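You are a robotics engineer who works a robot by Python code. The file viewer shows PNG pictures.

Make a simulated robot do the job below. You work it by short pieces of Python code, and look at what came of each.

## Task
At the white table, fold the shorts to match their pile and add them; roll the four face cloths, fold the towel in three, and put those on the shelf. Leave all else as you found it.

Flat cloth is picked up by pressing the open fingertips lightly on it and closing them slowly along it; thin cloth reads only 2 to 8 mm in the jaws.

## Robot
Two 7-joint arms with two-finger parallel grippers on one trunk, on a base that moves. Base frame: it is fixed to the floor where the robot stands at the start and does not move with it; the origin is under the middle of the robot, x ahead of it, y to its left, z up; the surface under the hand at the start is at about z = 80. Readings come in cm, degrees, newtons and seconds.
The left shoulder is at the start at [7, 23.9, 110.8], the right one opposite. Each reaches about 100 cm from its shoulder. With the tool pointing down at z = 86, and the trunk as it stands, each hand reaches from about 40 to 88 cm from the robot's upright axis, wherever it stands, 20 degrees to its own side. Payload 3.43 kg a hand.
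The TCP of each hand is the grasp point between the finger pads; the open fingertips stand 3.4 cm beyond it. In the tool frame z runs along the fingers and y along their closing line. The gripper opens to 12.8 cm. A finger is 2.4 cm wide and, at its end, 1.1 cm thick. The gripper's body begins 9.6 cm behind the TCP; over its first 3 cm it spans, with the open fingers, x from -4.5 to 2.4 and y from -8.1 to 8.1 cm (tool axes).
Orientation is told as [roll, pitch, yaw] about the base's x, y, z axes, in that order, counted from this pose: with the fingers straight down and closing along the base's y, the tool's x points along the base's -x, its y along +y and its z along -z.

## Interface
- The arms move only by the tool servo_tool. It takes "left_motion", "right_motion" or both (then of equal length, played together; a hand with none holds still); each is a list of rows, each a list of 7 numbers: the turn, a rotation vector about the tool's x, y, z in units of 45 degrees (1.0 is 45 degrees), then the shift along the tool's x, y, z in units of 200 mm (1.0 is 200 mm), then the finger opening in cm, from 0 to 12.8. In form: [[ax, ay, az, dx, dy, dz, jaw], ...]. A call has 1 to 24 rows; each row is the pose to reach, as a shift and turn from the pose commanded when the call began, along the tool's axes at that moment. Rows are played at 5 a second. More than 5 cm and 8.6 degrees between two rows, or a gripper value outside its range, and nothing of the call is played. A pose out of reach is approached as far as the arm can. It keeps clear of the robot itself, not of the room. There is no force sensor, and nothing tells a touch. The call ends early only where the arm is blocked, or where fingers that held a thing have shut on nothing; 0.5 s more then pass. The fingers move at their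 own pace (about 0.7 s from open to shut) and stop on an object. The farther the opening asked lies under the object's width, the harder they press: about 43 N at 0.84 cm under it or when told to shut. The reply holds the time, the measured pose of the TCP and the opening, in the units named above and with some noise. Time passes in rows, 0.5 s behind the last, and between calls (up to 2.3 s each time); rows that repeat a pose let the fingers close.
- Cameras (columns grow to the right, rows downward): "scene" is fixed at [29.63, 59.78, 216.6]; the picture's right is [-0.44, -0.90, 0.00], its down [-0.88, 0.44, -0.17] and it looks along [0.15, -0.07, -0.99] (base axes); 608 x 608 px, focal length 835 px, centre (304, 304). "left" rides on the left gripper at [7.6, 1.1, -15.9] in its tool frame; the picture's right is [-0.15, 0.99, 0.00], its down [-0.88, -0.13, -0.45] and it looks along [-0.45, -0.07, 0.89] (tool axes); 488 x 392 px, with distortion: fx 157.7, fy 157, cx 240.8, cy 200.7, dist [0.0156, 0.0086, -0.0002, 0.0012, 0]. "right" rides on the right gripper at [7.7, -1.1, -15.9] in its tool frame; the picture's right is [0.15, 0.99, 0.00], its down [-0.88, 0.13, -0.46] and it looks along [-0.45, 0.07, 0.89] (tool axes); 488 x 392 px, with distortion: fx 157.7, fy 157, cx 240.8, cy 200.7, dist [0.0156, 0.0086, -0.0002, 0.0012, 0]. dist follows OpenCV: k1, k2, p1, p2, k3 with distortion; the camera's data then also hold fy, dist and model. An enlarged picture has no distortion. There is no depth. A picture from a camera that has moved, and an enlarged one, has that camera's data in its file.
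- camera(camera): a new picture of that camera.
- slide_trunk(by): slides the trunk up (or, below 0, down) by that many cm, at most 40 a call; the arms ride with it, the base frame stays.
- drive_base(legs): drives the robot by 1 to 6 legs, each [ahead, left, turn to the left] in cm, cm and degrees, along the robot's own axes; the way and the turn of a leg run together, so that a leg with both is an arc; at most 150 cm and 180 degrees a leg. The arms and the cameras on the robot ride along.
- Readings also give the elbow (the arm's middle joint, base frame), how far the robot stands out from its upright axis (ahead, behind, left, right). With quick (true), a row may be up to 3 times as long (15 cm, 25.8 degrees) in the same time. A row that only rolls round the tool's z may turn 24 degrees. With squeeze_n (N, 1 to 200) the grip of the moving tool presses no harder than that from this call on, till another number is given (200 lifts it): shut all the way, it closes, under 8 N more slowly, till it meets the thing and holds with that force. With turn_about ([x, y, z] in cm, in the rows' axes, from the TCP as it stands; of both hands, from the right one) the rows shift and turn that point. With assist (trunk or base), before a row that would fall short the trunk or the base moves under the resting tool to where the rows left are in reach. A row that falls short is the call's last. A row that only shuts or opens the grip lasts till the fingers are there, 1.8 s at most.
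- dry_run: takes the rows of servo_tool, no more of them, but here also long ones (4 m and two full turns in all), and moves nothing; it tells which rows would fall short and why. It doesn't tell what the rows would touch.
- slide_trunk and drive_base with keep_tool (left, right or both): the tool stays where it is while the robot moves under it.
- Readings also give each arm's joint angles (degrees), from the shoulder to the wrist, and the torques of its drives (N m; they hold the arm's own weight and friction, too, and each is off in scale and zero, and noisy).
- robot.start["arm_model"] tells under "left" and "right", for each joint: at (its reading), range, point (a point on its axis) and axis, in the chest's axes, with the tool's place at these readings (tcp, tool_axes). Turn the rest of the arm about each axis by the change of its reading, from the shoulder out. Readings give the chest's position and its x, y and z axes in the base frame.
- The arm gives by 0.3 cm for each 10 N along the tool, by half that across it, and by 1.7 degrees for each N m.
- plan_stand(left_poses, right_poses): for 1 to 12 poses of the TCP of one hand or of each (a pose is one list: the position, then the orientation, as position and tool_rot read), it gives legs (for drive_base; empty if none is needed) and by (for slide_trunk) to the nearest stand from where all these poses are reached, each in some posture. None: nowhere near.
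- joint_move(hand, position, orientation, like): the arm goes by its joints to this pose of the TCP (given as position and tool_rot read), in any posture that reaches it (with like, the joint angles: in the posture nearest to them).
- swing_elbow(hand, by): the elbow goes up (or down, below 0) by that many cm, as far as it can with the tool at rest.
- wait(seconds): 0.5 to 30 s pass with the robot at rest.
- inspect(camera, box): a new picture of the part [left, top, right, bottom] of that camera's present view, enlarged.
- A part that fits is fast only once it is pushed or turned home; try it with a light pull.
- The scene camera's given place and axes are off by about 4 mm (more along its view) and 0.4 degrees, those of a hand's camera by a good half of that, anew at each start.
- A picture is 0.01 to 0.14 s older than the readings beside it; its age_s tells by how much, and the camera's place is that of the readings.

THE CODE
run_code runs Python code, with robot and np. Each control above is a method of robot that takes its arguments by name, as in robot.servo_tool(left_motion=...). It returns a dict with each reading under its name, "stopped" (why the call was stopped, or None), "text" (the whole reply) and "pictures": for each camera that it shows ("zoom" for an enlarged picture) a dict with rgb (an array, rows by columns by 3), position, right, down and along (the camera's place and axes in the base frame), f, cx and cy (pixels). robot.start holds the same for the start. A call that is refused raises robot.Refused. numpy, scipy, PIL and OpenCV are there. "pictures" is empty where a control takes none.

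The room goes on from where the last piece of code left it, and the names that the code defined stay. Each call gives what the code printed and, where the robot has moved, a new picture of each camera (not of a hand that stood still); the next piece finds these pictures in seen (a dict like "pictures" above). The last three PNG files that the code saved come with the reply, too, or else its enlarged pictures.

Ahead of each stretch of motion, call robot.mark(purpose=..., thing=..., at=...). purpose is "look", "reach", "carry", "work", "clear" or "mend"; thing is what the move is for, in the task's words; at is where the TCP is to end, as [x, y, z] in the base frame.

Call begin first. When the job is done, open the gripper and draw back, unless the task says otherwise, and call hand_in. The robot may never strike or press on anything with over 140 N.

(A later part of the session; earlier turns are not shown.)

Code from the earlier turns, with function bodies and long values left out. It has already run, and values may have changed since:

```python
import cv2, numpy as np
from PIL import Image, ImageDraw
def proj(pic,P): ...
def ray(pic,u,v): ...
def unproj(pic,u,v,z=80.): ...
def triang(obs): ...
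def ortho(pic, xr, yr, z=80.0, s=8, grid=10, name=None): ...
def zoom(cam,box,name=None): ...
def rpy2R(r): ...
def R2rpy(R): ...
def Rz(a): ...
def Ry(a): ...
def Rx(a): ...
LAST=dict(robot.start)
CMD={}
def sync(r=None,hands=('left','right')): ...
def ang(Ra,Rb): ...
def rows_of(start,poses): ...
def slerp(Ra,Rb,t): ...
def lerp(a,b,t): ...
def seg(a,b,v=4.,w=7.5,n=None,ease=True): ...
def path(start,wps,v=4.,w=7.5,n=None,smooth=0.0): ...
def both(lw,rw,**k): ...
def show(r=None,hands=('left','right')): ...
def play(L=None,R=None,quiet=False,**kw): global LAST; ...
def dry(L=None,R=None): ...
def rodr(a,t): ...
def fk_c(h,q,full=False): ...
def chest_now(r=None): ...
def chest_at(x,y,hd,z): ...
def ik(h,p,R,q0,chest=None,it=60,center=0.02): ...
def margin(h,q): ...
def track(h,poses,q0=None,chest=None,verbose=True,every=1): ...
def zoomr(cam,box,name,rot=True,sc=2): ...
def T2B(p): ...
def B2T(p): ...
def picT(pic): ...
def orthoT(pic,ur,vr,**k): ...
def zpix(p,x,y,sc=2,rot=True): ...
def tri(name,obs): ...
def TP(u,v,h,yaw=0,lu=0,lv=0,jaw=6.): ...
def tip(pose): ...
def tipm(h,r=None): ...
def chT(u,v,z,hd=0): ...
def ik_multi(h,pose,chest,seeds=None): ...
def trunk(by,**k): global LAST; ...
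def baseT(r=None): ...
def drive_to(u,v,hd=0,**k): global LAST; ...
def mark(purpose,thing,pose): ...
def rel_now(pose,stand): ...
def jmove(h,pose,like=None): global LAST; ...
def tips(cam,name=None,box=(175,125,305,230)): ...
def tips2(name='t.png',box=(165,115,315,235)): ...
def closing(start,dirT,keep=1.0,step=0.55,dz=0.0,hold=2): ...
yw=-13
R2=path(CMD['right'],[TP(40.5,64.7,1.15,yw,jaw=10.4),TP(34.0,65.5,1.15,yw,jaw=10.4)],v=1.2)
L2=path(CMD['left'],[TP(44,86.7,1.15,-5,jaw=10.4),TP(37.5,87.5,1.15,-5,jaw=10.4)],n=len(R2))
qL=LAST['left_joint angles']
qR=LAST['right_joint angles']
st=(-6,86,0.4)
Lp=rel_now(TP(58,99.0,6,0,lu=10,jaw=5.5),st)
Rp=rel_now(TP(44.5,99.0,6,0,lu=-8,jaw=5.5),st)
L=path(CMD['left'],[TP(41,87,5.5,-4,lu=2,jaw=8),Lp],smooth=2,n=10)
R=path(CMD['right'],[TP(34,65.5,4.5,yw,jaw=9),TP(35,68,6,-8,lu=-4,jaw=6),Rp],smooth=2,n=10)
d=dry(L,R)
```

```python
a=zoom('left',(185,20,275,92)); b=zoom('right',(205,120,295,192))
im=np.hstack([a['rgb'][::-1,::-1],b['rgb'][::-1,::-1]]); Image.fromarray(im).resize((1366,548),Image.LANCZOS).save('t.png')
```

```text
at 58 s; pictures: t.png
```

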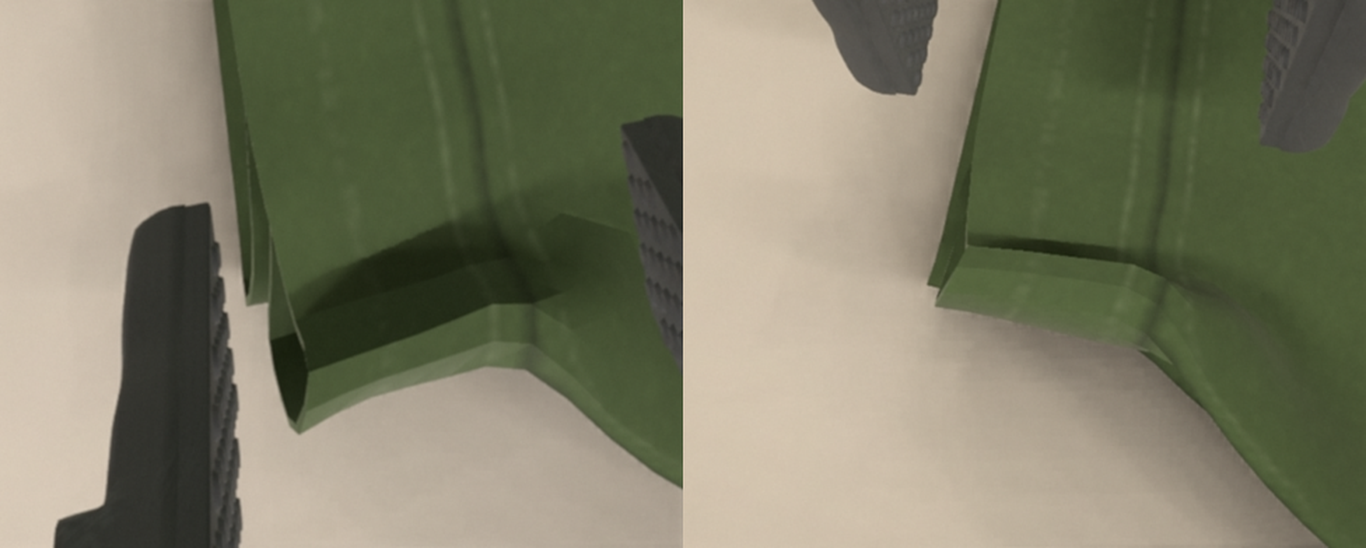

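```python
Lg=TP(57.8,97.8,0.45,0,lu=10,jaw=5.5); Rg=TP(45.0,97.8,0.42,0,lu=-8,jaw=5.5)
L=path(CMD['left'],[TP(57.8,97.8,1.5,0,lu=10,jaw=5.5)],n=4); L+=seg(L[-1],Lg,n=3)+[Lg]
R=path(CMD['right'],[TP(45,97.8,1.5,0,lu=-8,jaw=5.5)],n=4); R+=seg(R[-1],Rg,n=3)+[Rg]
mark('reach','shorts',Rg)
play(L,R)
print([np.round(tipm(h),2) for h in ('left','right')])
eL=tipm('left')[2]-0.45; eR=tipm('right')[2]-0.42
if 0.12<eL<0.5 and 0.12<eR<0.5:
    play(closing(CMD['left'],(0,-1,0)),closing(CMD['right'],(0,-1,0)))
    print([np.round(tipm(h),2) for h in ('left','right')])
a,b=tips2()
```

```text
left [33.61, 108.75, 84.01] [-0.1, 9.8, 13.8] gap 5.47 err [ 0.03 -0.09  0.21] 0.3 q [79.0, 21.8, -97.2, 76.9, 90.5, -82.2, 55.3] elb [11.0, 129.5, 115.6]
right [20.09, 105.47, 84.05] [0.1, -7.9, 13.5] gap 5.52 err [-0.02 -0.09  0.26] 0.2 q [73.4, 2.2, -96.5, 98.3, 64.4, -86.6, 98.4] elb [25.9, 72.2, 111.2]
t 59.9 base [-26.36, 82.47, 13.8] chest [-25.66, 82.68, 123.8] stopped None
[array([57.82, 97.7 ,  0.66]), array([44.95, 97.72,  0.68])]
left [34.06, 106.33, 84.07] [0.0, 10.1, 13.9] gap 0.85 err [-0.11 -0.08  0.27] 0.2 q [78.8, 19.0, -96.7, 75.4, 90.6, -82.8, 56.6] elb [12.0, 127.6, 115.4]
right [20.76, 103.15, 84.15] [0.3, -8.3, 13.5] gap 0.82 err [0.06 0.02 0.36] 0.4 q [73.8, 5.5, -96.9, 101.7, 64.0, -86.2, 98.8] elb [26.6, 69.8, 111.5]
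t 67.5 base [-26.36, 82.47, 13.8] chest [-25.68, 82.7, 123.8] stopped None
[array([57.67, 95.24,  0.72]), array([45.08, 95.32,  0.79])]
at 68 s; pictures: scene, right, left, t.png
```

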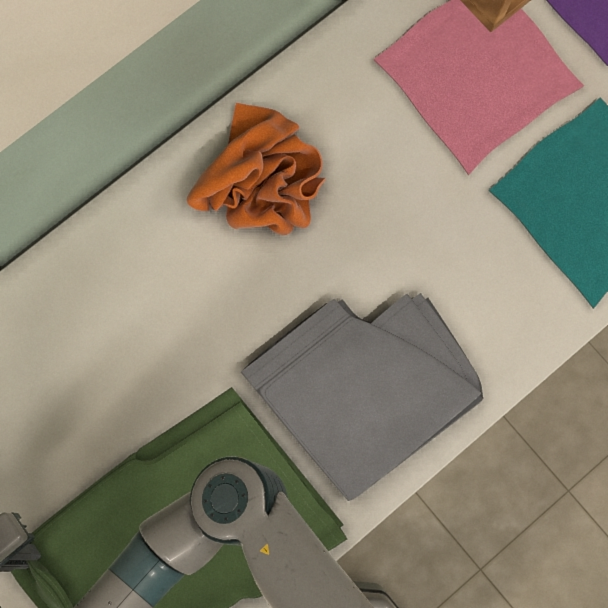

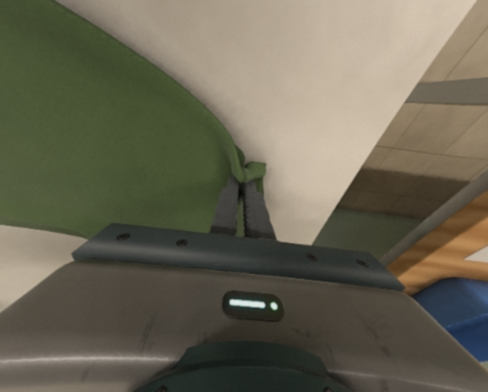

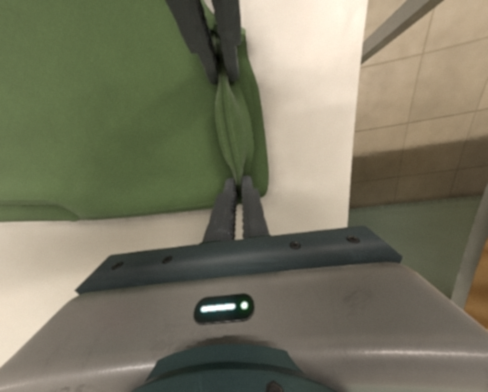

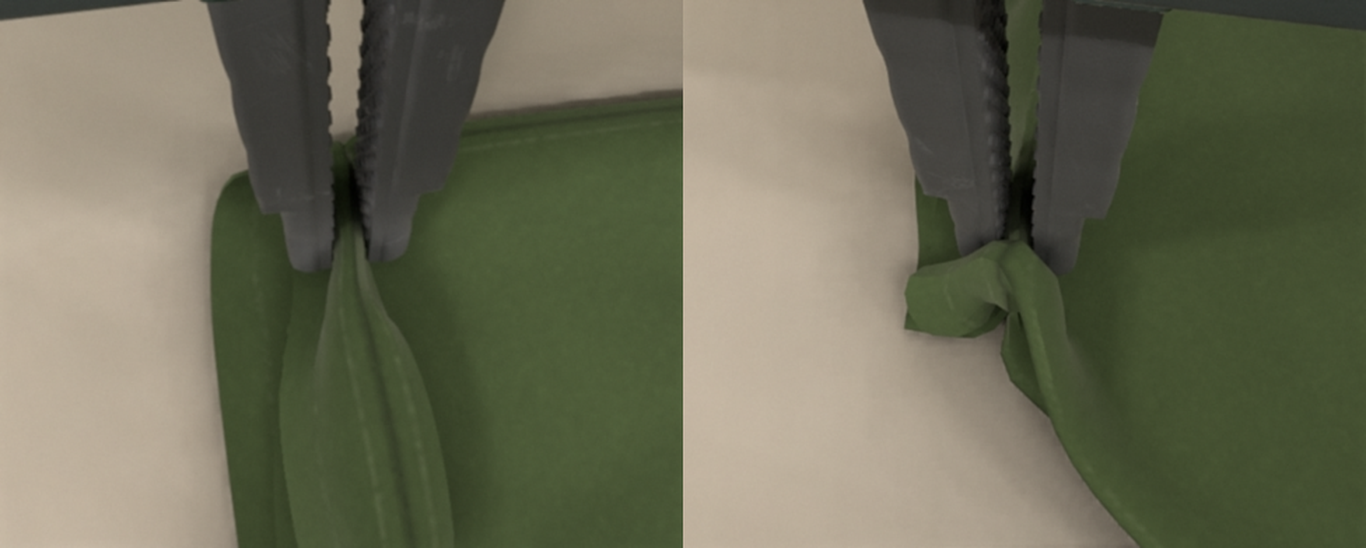

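```python
L=path(CMD['left'],[TP(57.8,94.2,6,0,lu=10,jaw=0)],v=1.5); R=path(CMD['right'],[TP(45,94.2,6,0,lu=-8,jaw=0)],n=len(L))
mark('work','shorts',TP(45,51,3))
play(L,R)
a,b=tips2(box=(160,60,340,230))
```

```text
left [34.43, 105.23, 89.4] [-0.1, 10.1, 13.9] gap 0.83 err [-0.   -0.11  0.05] 0.3 q [82.9, 18.9, -95.4, 78.0, 93.5, -86.0, 58.9] elb [12.5, 127.7, 118.5]
right [21.05, 101.9, 89.4] [0.0, -8.2, 13.5] gap 0.77 err [ 0.09 -0.16  0.03] 0.3 q [77.6, 7.2, -93.4, 106.1, 68.5, -90.2, 99.7] elb [27.6, 68.8, 114.5]
t 69.5 base [-26.36, 82.47, 13.8] chest [-25.53, 82.68, 123.87] stopped None
at 70 s; pictures: scene, right, left, t.png
```

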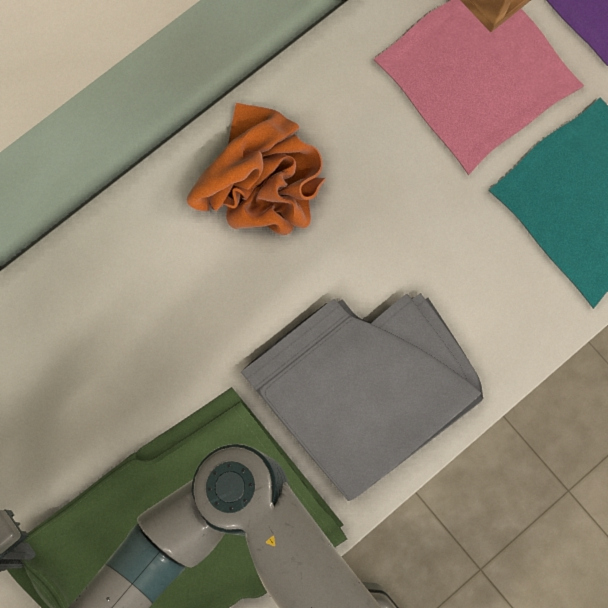

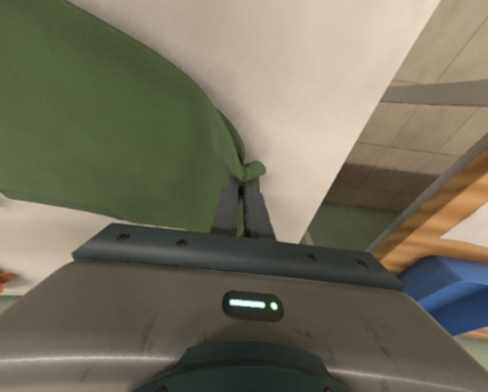

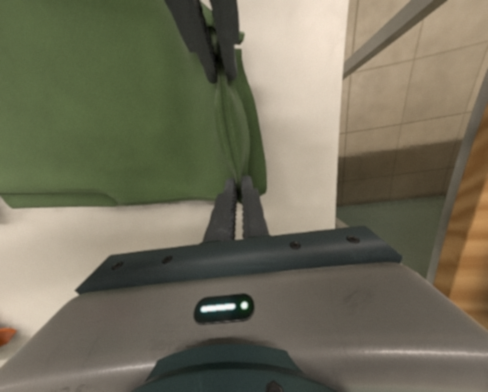

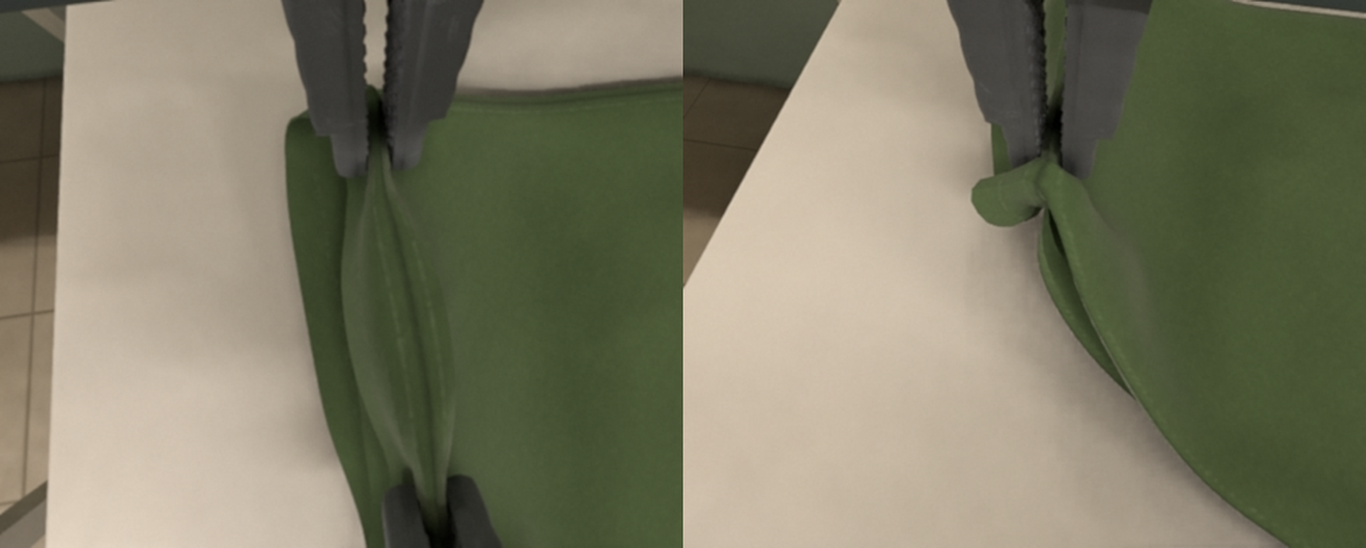

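```python
L=path(CMD['left'],[TP(57.8,91.8,11,0,lu=10,jaw=0),TP(57.8,88,14.5,0,lu=10,lv=-4,jaw=0)],v=2.5,smooth=2); R=path(CMD['right'],[TP(45,91.8,11,0,lu=-8,jaw=0),TP(45,88,14.5,0,lu=-8,lv=-4,jaw=0)],n=len(L),smooth=2)
play(L,R)
b=baseT(); drive_to(b[0],b[1]-27,b[2])
print([np.round(tipm(h),2) for h in ('left','right')])
a,b=tips2(box=(110,30,400,260))
```

```text
left [35.92, 98.8, 97.87] [4.2, 10.2, 14.0] gap 0.83 err [-0.03 -0.29  0.03] 0.3 q [90.5, 9.8, -94.5, 73.4, 98.7, -94.1, 63.4] elb [15.6, 121.6, 123.7]
right [22.55, 95.59, 97.88] [4.1, -8.2, 13.5] gap 0.77 err [ 0.06 -0.22  0.02] 0.2 q [83.9, 18.1, -86.6, 117.5, 76.6, -91.3, 98.6] elb [29.2, 60.9, 119.3]
t 71.2 base [-26.36, 82.47, 13.8] chest [-25.48, 82.59, 123.52] stopped None
left [42.42, 72.38, 97.82] [4.2, 10.0, 14.1] gap 0.83 err [0. 0. 0.] 0.0 q [90.5, 9.9, -94.5, 73.5, 98.6, -94.0, 63.5] elb [22.1, 95.2, 123.7]
right [29.03, 69.14, 97.85] [4.0, -8.2, 13.5] gap 0.77 err [0. 0. 0.] 0.0 q [83.9, 18.0, -86.6, 117.5, 76.5, -91.4, 98.6] elb [35.6, 34.5, 119.3]
t 73.7 base [-19.92, 55.97, 14.0] chest [-19.01, 56.11, 123.53] stopped None
baseT [-6.1 59.1  0.3]
[array([57.76, 60.53, 14.48]), array([45.06, 60.54, 14.49])]
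at 74 s; pictures: scene, right, left, t.png
```

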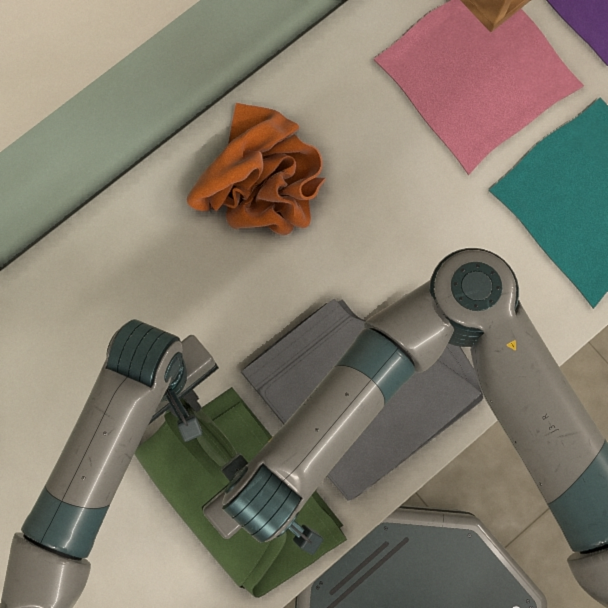

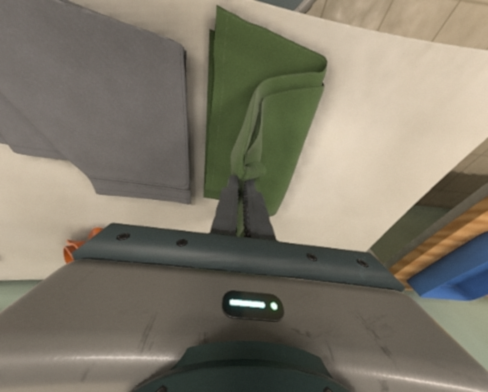

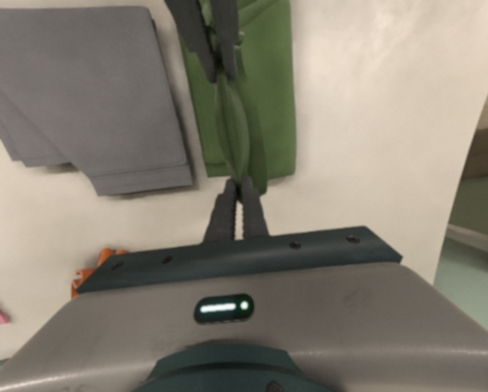

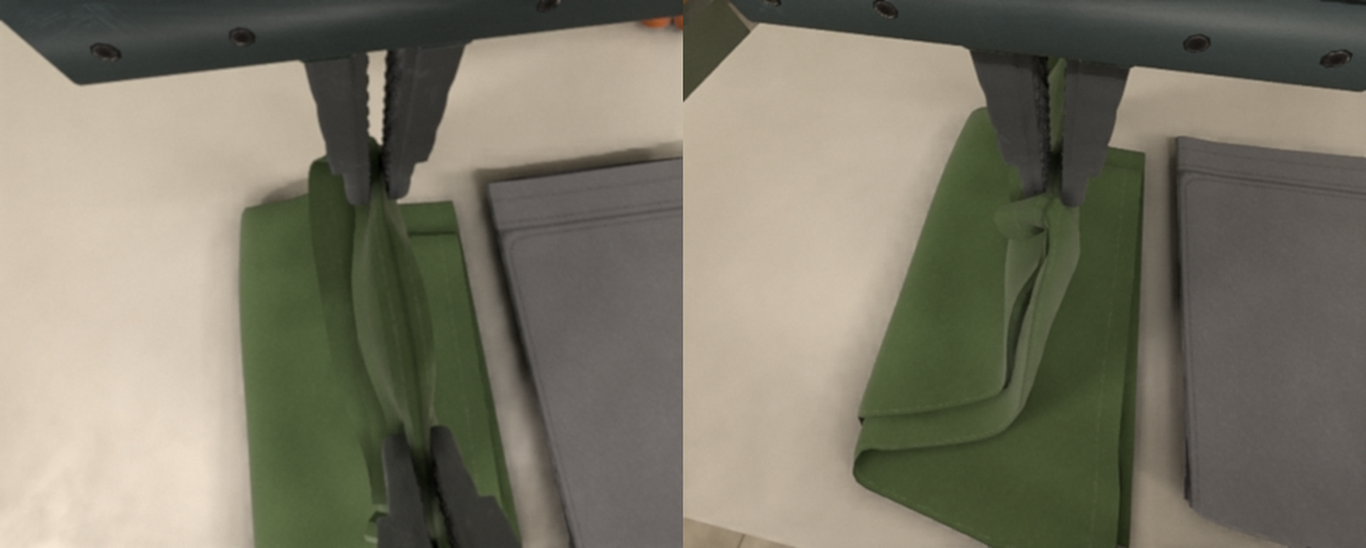

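```python
zs=zoom('scene',(100,340,370,608))
orthoT(zs,(20,70),(40,85),z=81,name='o1.png',s=16,grid=5)
orthoT(b,(20,70),(40,85),z=81,name='o2.png',s=16,grid=5)
orthoT(a,(20,70),(40,85),z=81,name='o3.png',s=16,grid=5)
```

```text
at 74 s; pictures: o1.png, o2.png, o3.png
```

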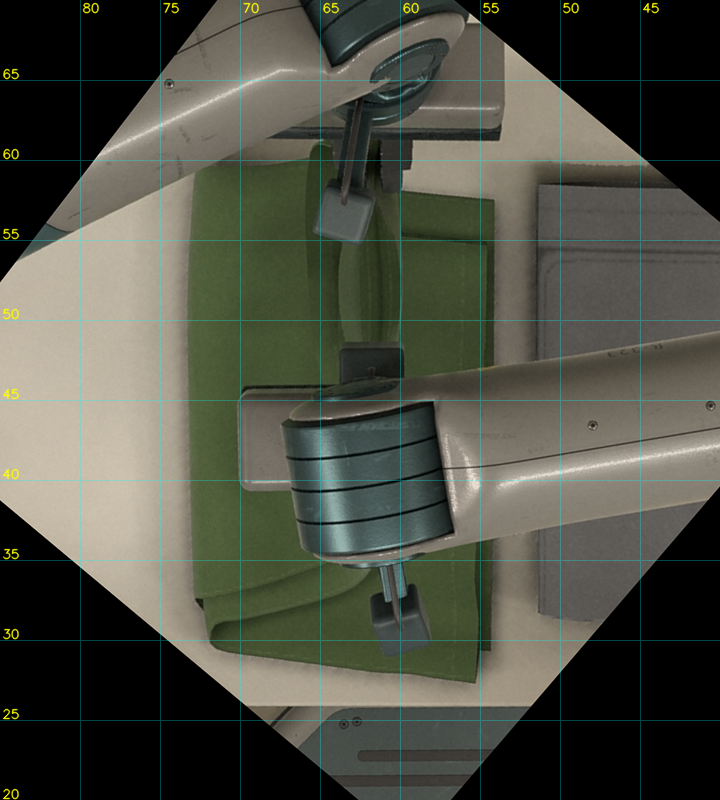

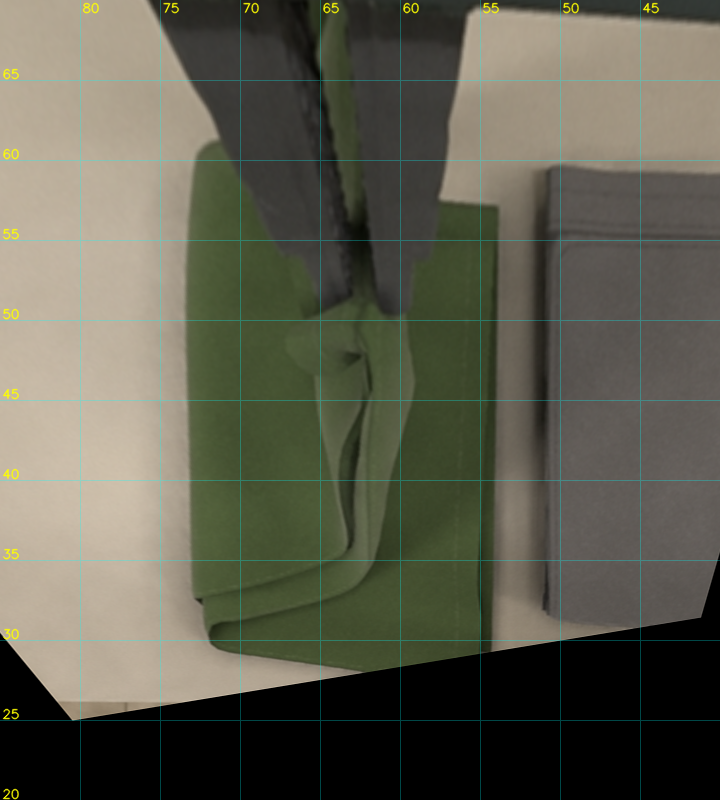

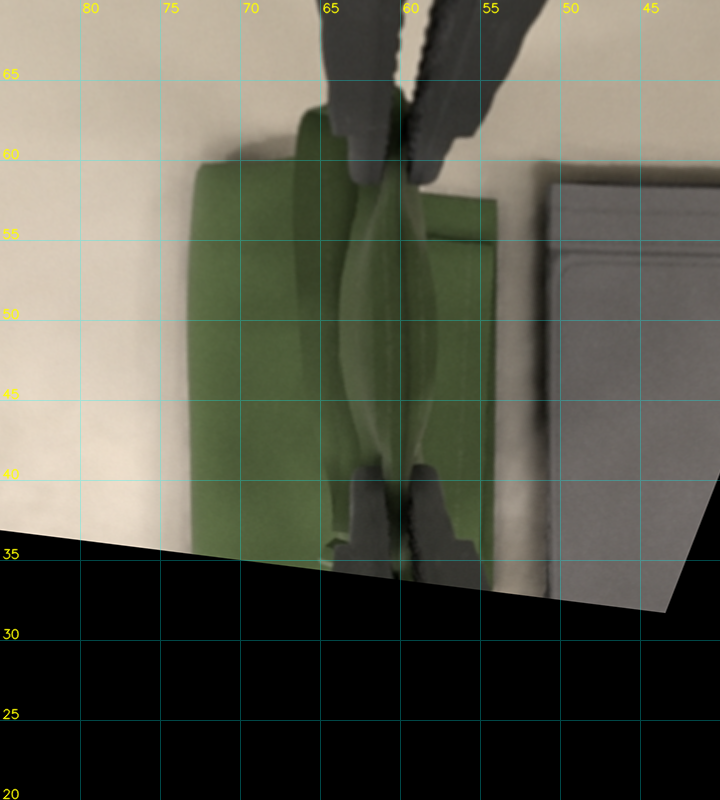

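```python
L=path(CMD['left'],[TP(57.7,56,9.5,0,lu=10,lv=-12,jaw=0),TP(57.6,53.3,4.5,0,lu=10,lv=-20,jaw=0),TP(57.6,52.7,2.8,0,lu=10,lv=-22,jaw=0)],v=2,smooth=2)
R=path(CMD['right'],[TP(45,56,9.5,0,lu=-8,lv=-12,jaw=0),TP(44.9,53.3,4.5,0,lu=-8,lv=-20,jaw=0),TP(44.9,52.7,2.8,0,lu=-8,lv=-22,jaw=0)],n=len(L),smooth=2)
L2=seg(L[-1],TP(57.6,53.9,3.3,0,lu=10,lv=-20,jaw=3.2),n=3,ease=False); R2=seg(R[-1],TP(44.9,53.9,3.3,0,lu=-8,lv=-20,jaw=3.2),n=3,ease=False)
L2+=path(L2[-1],[TP(57.6,50.5,3.5,0,lu=10,lv=-5,jaw=3.2),TP(57.6,46,3.9,0,lu=10,lv=0,jaw=3.2),TP(57.6,46,7,0,lu=10,jaw=3.2)],n=10,smooth=1)
R2+=path(R2[-1],[TP(44.9,50.5,3.5,0,lu=-8,lv=-5,jaw=3.2),TP(44.9,46,3.9,0,lu=-8,lv=0,jaw=3.2),TP(44.9,46,7,0,lu=-8,jaw=3.2)],n=10,smooth=1)
d=dry(L+L2,R+R2)
if 'short' not in d['text']:
    play(L,R)
    a,b=tips2(box=(110,30,400,260))
```

```text
every row is in reach
left [44.3, 63.77, 86.43] [22.4, 9.6, 16.0] gap 0.78 err [-0.05  0.03  0.53] 0.4 q [80.6, -16.8, -104.6, 38.0, 89.3, -99.4, 56.0] elb [23.4, 75.4, 116.3]
right [30.99, 60.65, 86.54] [22.6, -8.1, 12.0] gap 0.74 err [-0.01  0.16  0.62] 0.6 q [66.6, 40.6, -87.2, 122.7, 62.7, -65.7, 83.2] elb [29.9, 17.4, 110.0]
t 76.1 base [-19.92, 55.99, 14.1] chest [-19.31, 56.04, 123.63] stopped None
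at 76 s; pictures: scene, right, left, t.png
```

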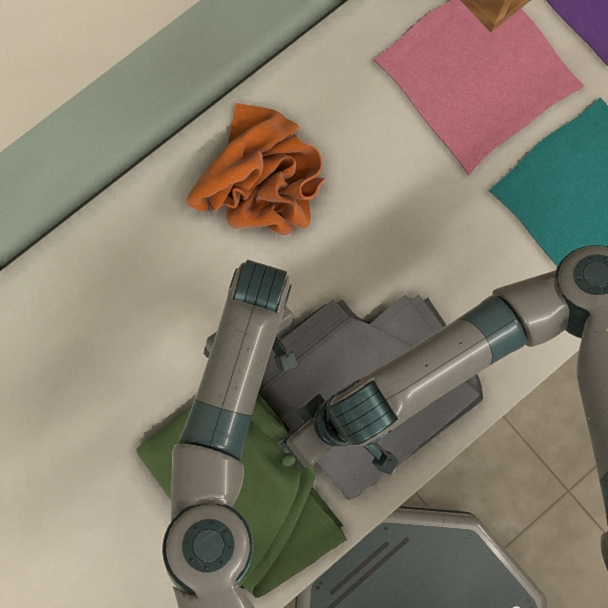

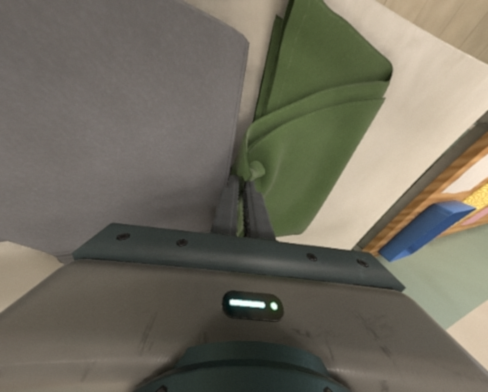

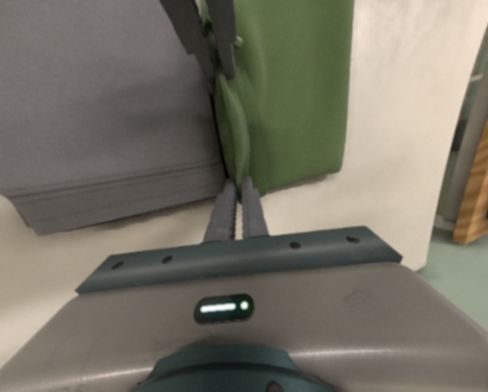

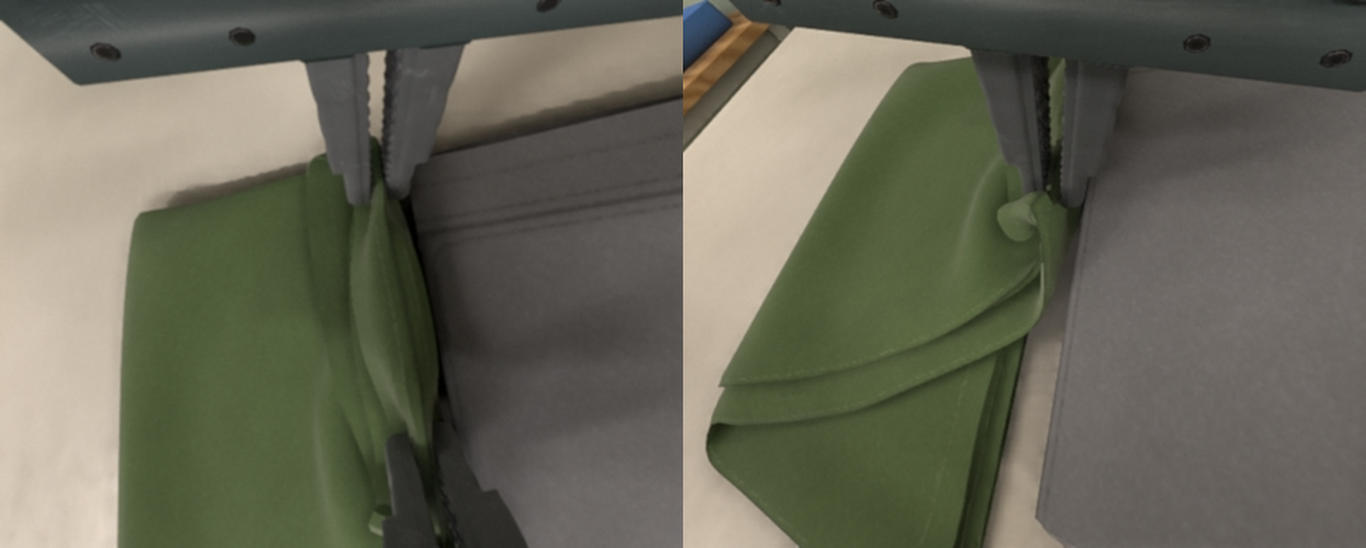

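```python
L2=seg(CMD['left'],TP(57.6,52.0,4.1,0,lu=10,lv=-18,jaw=0),n=2,ease=False); R2=seg(CMD['right'],TP(44.9,52.0,4.1,0,lu=-8,lv=-18,jaw=0),n=2,ease=False)
L2+=seg(L2[-1],TP(57.6,53.2,4.3,0,lu=10,lv=-12,jaw=3.2),n=3,ease=False); R2+=seg(R2[-1],TP(44.9,53.2,4.3,0,lu=-8,lv=-12,jaw=3.2),n=3,ease=False)
L2+=path(L2[-1],[TP(57.6,50.5,3.8,0,lu=10,lv=0,jaw=3.2),TP(57.6,45.5,3.9,0,lu=10,lv=0,jaw=3.2),TP(57.6,45.5,8,0,lu=10,jaw=3.2)],n=11,smooth=1)
R2+=path(R2[-1],[TP(44.9,50.5,3.8,0,lu=-8,lv=0,jaw=3.2),TP(44.9,45.5,3.9,0,lu=-8,lv=0,jaw=3.2),TP(44.9,45.5,8,0,lu=-8,jaw=3.2)],n=11,smooth=1)
d=dry(L2,R2)
if 'short' not in d['text']:
    mark('clear','shorts',R2[-1])
    play(L2,R2)
    a,b=tips2(box=(130,30,440,260))
```

```text
every row is in reach
left [45.66, 58.1, 91.34] [0.3, 10.0, 13.9] gap 3.25 err [-0.11  0.12 -0.01] 0.3 q [84.4, -8.7, -95.3, 52.4, 96.7, -88.1, 60.9] elb [24.2, 81.49, 119.1]
right [32.29, 54.94, 91.35] [-0.1, -8.0, 13.7] gap 3.17 err [-0.1   0.22 -0.02] 0.1 q [78.5, 36.6, -90.9, 125.5, 69.8, -89.1, 89.2] elb [32.9, 20.7, 116.2]
t 81.1 base [-19.91, 55.98, 14.0] chest [-19.03, 56.05, 123.44] stopped None
at 81 s; pictures: scene, right, left, t.png
```

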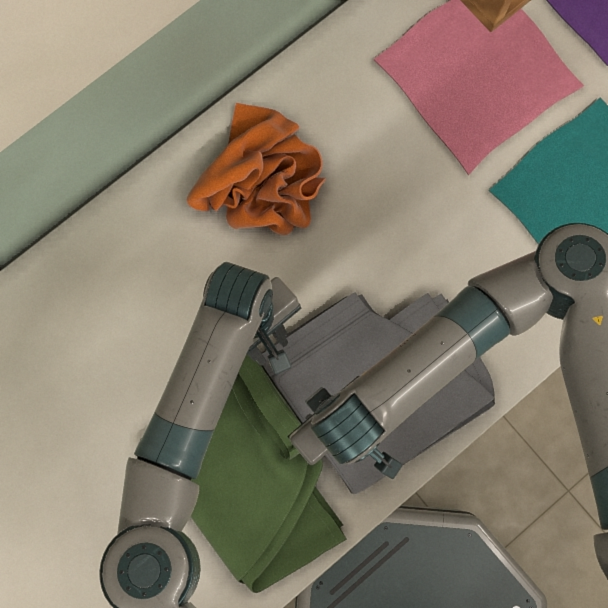

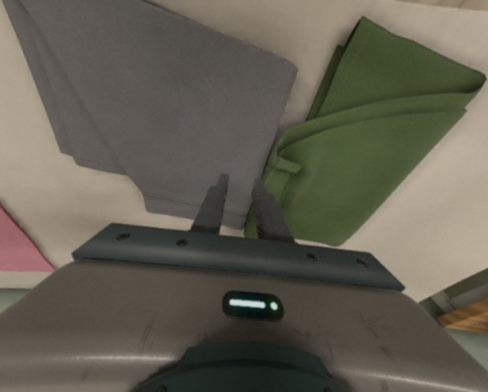

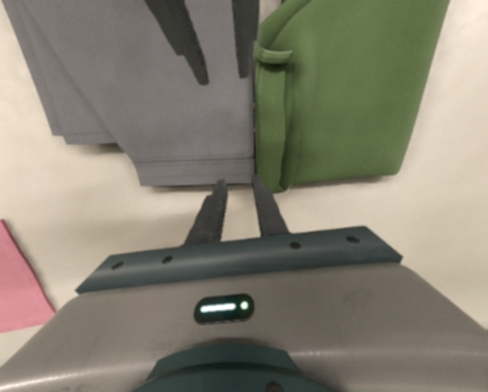

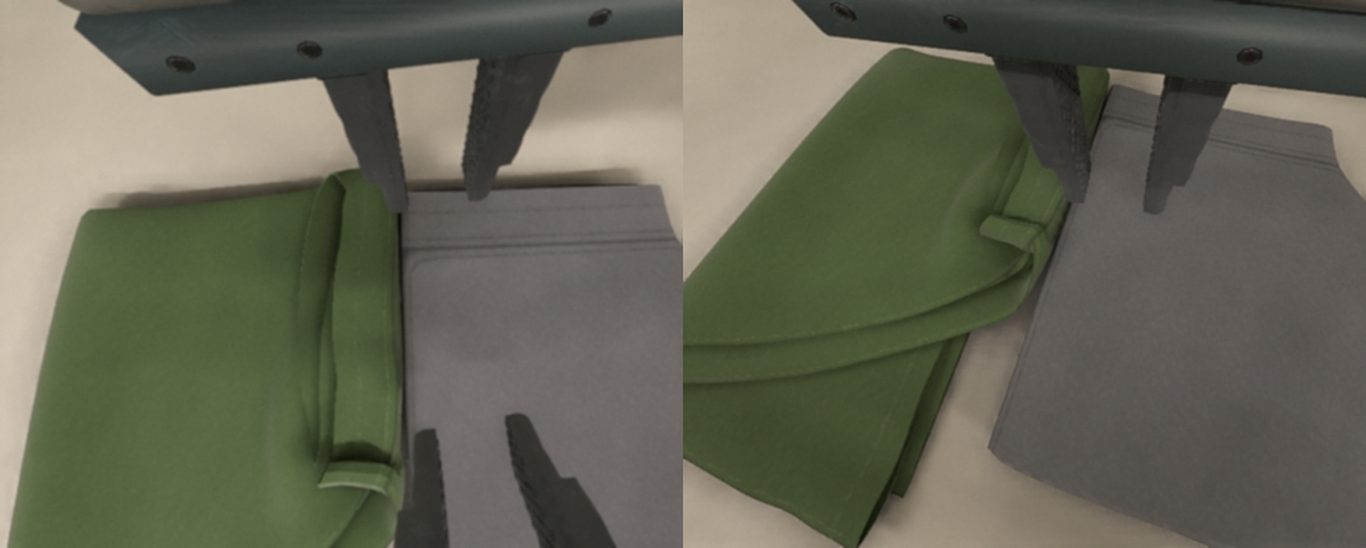

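```python
zs=zoom('scene',(180,270,518,608))
orthoT(zs,(20,70),(10,80),z=82.5,name='o1.png',s=14,grid=5)
a=zoom('left',(10,0,300,230)); b=zoom('right',(10,0,330,250))
orthoT(a,(20,70),(10,80),z=82.5,name='o2.png',s=14,grid=5)
orthoT(b,(20,70),(10,80),z=82.5,name='o3.png',s=14,grid=5)
```

```text
at 81 s; pictures: o1.png, o2.png, o3.png
```

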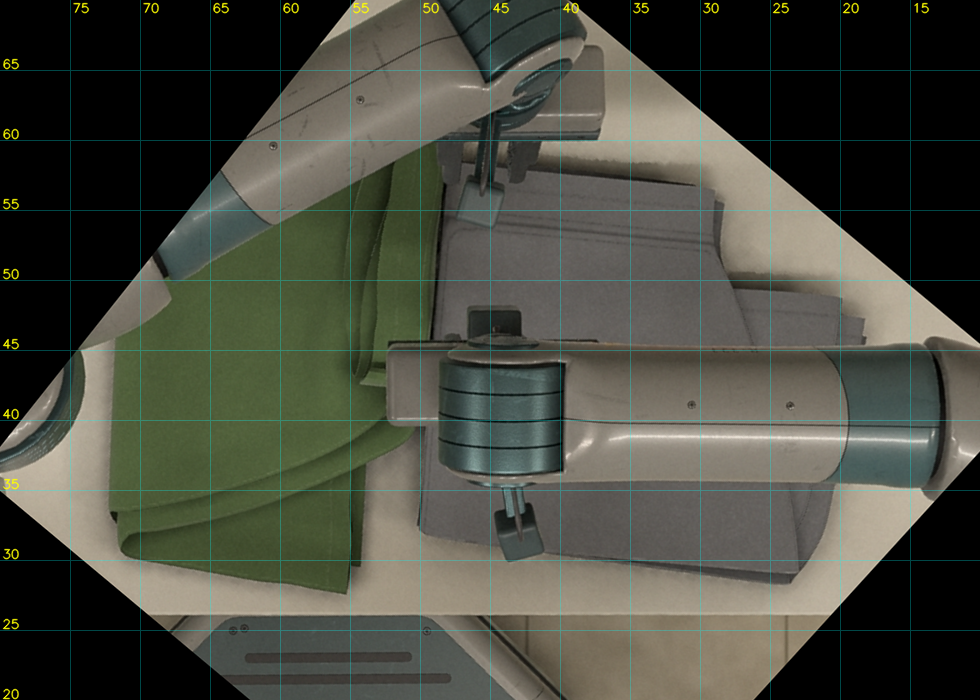

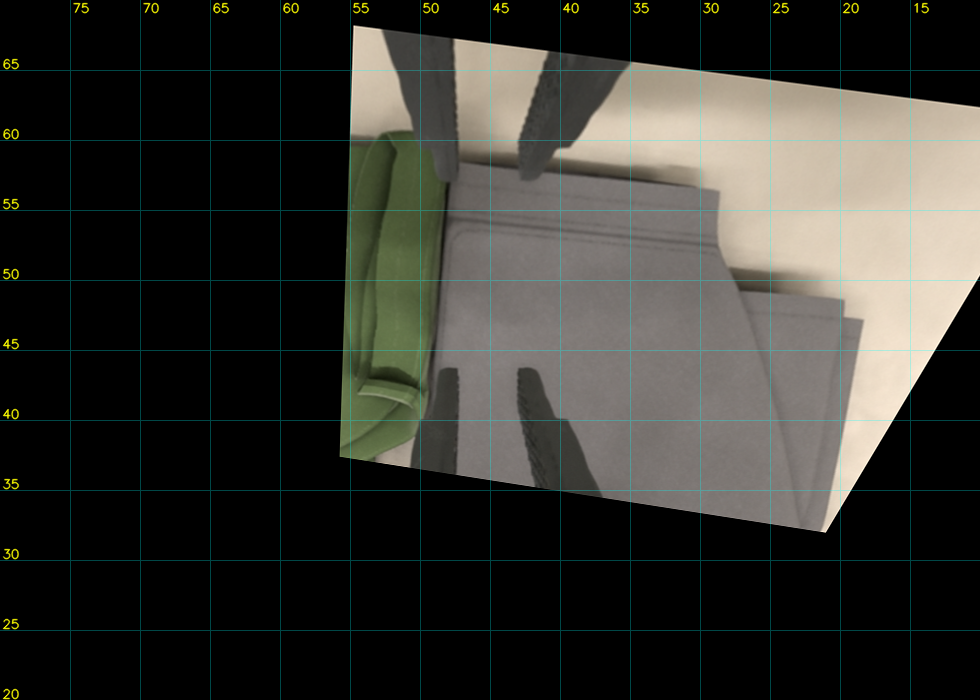

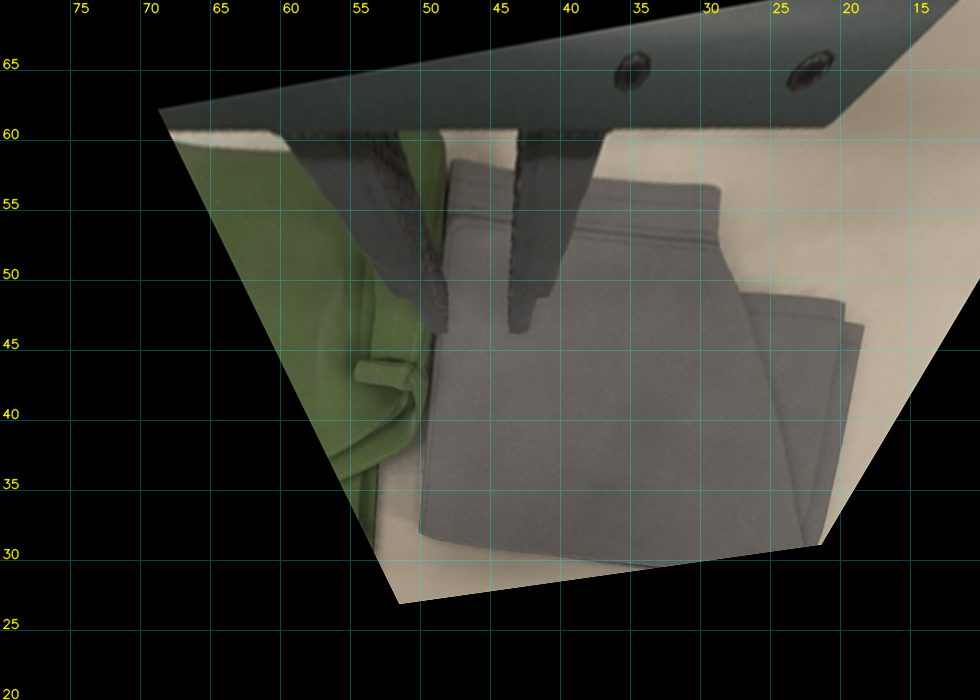

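```python
Lg=TP(56.5,69.55,0.55,0,lv=8,jaw=6.5); Rg=TP(36.8,69.55,0.55,0,lv=8,jaw=6.5)
L=path(CMD['left'],[TP(56.8,66,8,0,lu=2,lv=6,jaw=6.5),TP(56.5,69.55,3,0,lv=8,jaw=6.5)],smooth=3,n=10); L+=seg(L[-1],Lg,n=4)+[Lg]
R=path(CMD['right'],[TP(38,66,8,0,lu=-2,lv=6,jaw=6.5),TP(36.8,69.55,3,0,lv=8,jaw=6.5)],smooth=3,n=10); R+=seg(R[-1],Rg,n=4)+[Rg]
d=dry(L,R)
if 'short' not in d['text']:
    mark('reach','shorts',Rg)
    play(L,R)
    print([np.round(tipm(h),2) for h in ('left','right')])
    a,b=tips2()
```

```text
every row is in reach
left [38.14, 81.68, 84.0] [-8.1, 0.0, 13.5] gap 6.54 err [-0.18  0.27  0.08] 0.2 q [78.5, 30.0, -97.3, 92.9, 82.6, -70.3, 63.5] elb [13.8, 108.1, 115.5]
right [19.07, 77.15, 83.99] [-8.0, 0.2, 13.8] gap 6.46 err [-0.11  0.41  0.07] 0.2 q [72.3, -2.5, -97.1, 100.3, 73.3, -94.9, 104.3] elb [31.0, 49.0, 110.3]
t 84.5 base [-19.91, 55.98, 14.0] chest [-19.16, 56.34, 123.59] stopped None
[array([56.39, 69.85,  0.63]), array([36.78, 69.97,  0.62])]
at 85 s; pictures: scene, right, left, t.png
```

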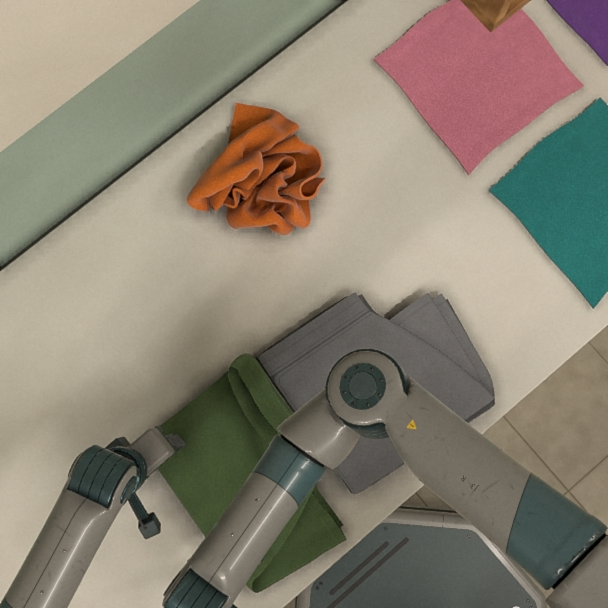

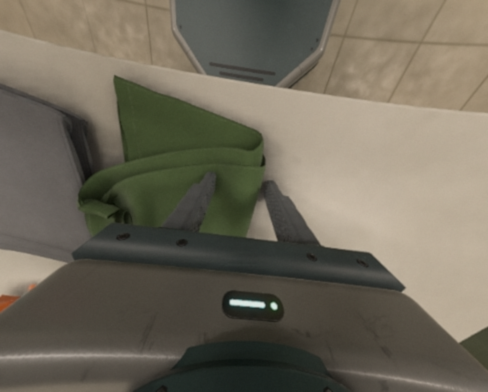

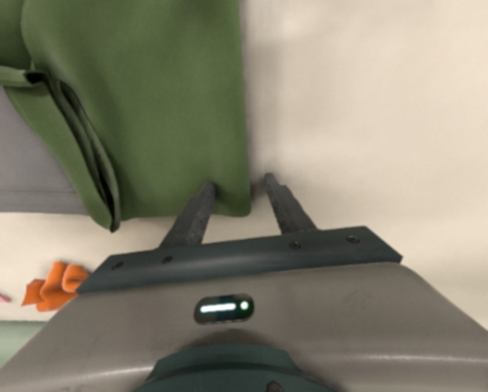

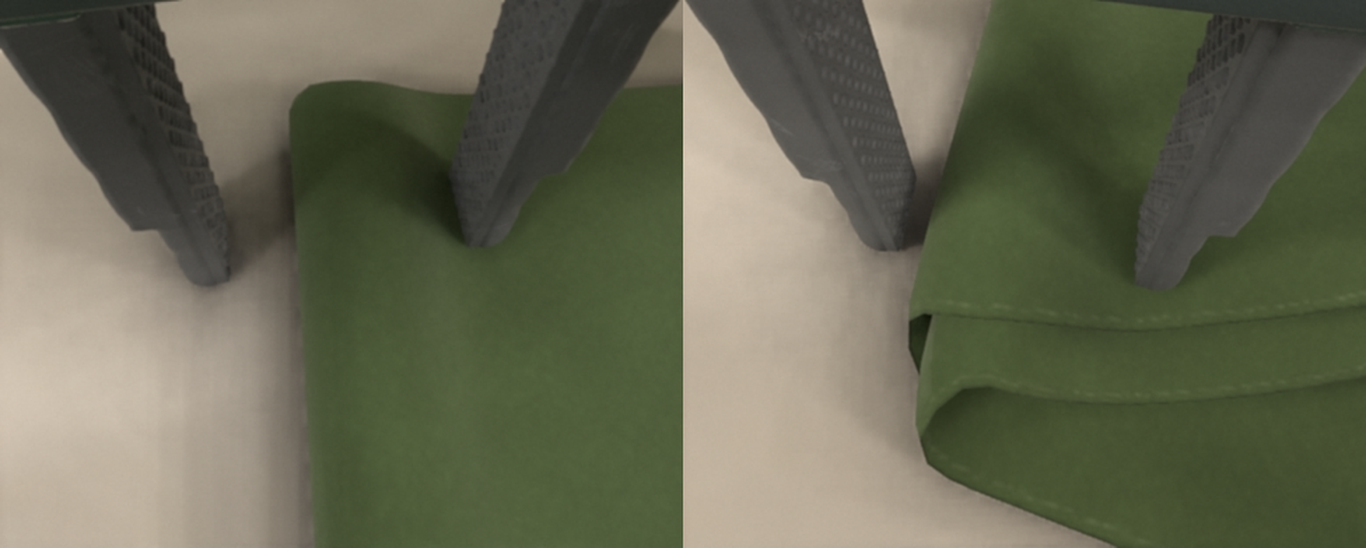

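```python
play(closing(CMD['left'],(0,-1,0),dz=0.1,step=0.65),closing(CMD['right'],(0,-1,0),dz=0.1,step=0.65))
print([np.round(tipm(h),2) for h in ('left','right')])
a,b=tips2()
```

```text
left [38.8, 78.86, 84.17] [-8.2, 0.3, 13.4] gap 1.18 err [-0.23  0.37  0.15] 0.5 q [78.3, 26.7, -96.8, 91.3, 82.6, -71.1, 65.1] elb [15.3, 106.1, 115.2]
right [19.8, 74.31, 84.34] [-8.1, -0.3, 13.8] gap 1.23 err [-0.09  0.48  0.32] 0.3 q [72.6, 1.3, -97.0, 104.7, 72.9, -95.4, 105.0] elb [32.0, 46.4, 110.4]
t 87.3 base [-19.91, 55.98, 14.0] chest [-19.24, 56.32, 123.58] stopped None
[array([56.34, 66.95,  0.8 ]), array([36.85, 67.03,  0.97])]
at 88 s; pictures: scene, right, left, t.png
```

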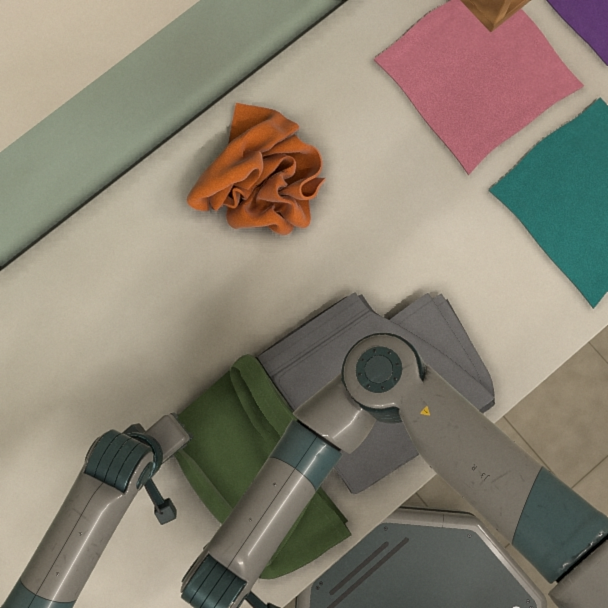

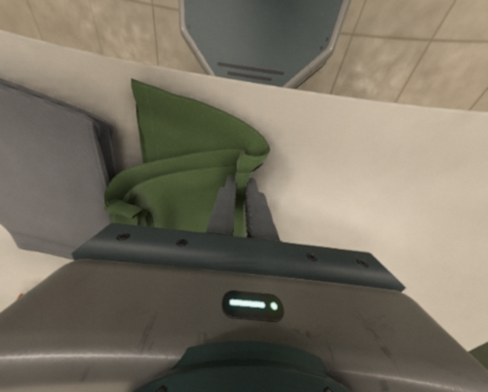

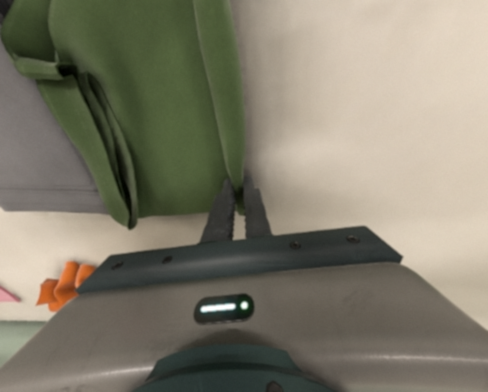

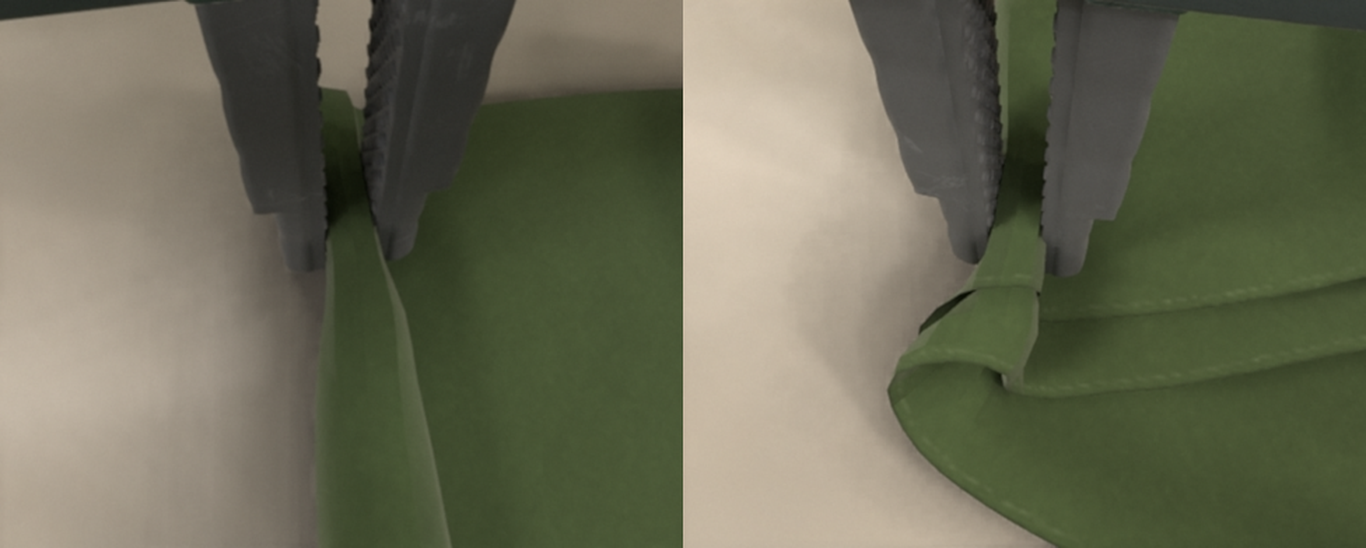

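```python
def resync(h):
    CMD[h]=(np.array(LAST[h+'_position'],float),rpy2R(LAST[h+'_tool_rot']),CMD[h][2])
def pair(cu,cv,h,angd,half,yaw=None,lean=0.,jaw=0.,lv0=0.):
    """two hands on a line through (cu,cv); left hand at angle angd from +u; lean about that line"""
    a=np.radians(angd); e=np.array([np.cos(a),np.sin(a)]); n=np.array([-e[1],e[0]])
    yaw=angd if yaw is None else yaw
    return (TP(cu+half*e[0],cv+half*e[1],h,yaw,lu=lean*n[0],lv=lean*n[1],jaw=jaw),TP(cu-half*e[0],cv-half*e[1],h,yaw,lu=lean*n[0],lv=lean*n[1],jaw=jaw))
for h in CMD: CMD[h]=(CMD[h][0]+np.array([-0.15,0.4,0]),CMD[h][1],0.)
HW=9.78
W=[pair(46.6,68,8,0,HW,lean=6),pair(47,66,20,0,HW,lean=2),pair(49,64,29,0,HW)]
L=path(CMD['left'],[w[0] for w in W],n=12,smooth=3); R=path(CMD['right'],[w[1] for w in W],n=12,smooth=3)
n=14
for t in np.arange(1,n+1)/n:
    t=t-0.1*np.sin(2*np.pi*t)/(2*np.pi)
    l,r=pair(49+(66-49)*t,64+(59-64)*t,29,85.3*t,HW); L.append(l); R.append(r)
print(track('left',L,verbose=False),track('right',R,verbose=False))
d=dry(L,R)
if 'short' not in d['text']:
    mark('carry','shorts',TP(34,27,4))
    play(L[:12],R[:12]); 
    print(LAST['left_finger_gap'],LAST['right_finger_gap'])
    Lrest,Rrest=L[12:],R[12:]
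    a,b=tips2(box=(110,30,400,260))
```

```text
(array([ 105.56273633,   15.78786117, -100.12395199,   64.89014081,
        106.01837625,  -91.19948733,  133.19414366]), np.float64(0.0), (23, 6)) (array([105.00579782,  17.95067928, -97.86150434,  69.89592384,
       104.4415838 , -92.04375298, -34.04719826]), np.float64(0.0), (23, 2))
every row is in reach
left [42.03, 75.76, 112.43] [0.1, -0.1, 13.7] gap 0.99 err [ 0.07 -0.34  0.03] 0.1 q [102.3, 17.8, -89.1, 84.1, 100.8, -95.7, 66.9] elb [18.8, 100.4, 132.4]
right [22.99, 71.2, 112.4] [-0.2, 0.0, 13.7] gap 1.17 err [ 0.03 -0.27  0.  ] 0.2 q [98.7, 10.2, -78.7, 112.2, 102.7, -98.7, 103.8] elb [34.9, 40.2, 130.6]
t 92.0 base [-19.91, 55.98, 14.0] chest [-19.04, 56.24, 123.43] stopped None
0.99 1.17
at 92 s; pictures: scene, right, left, t.png
```

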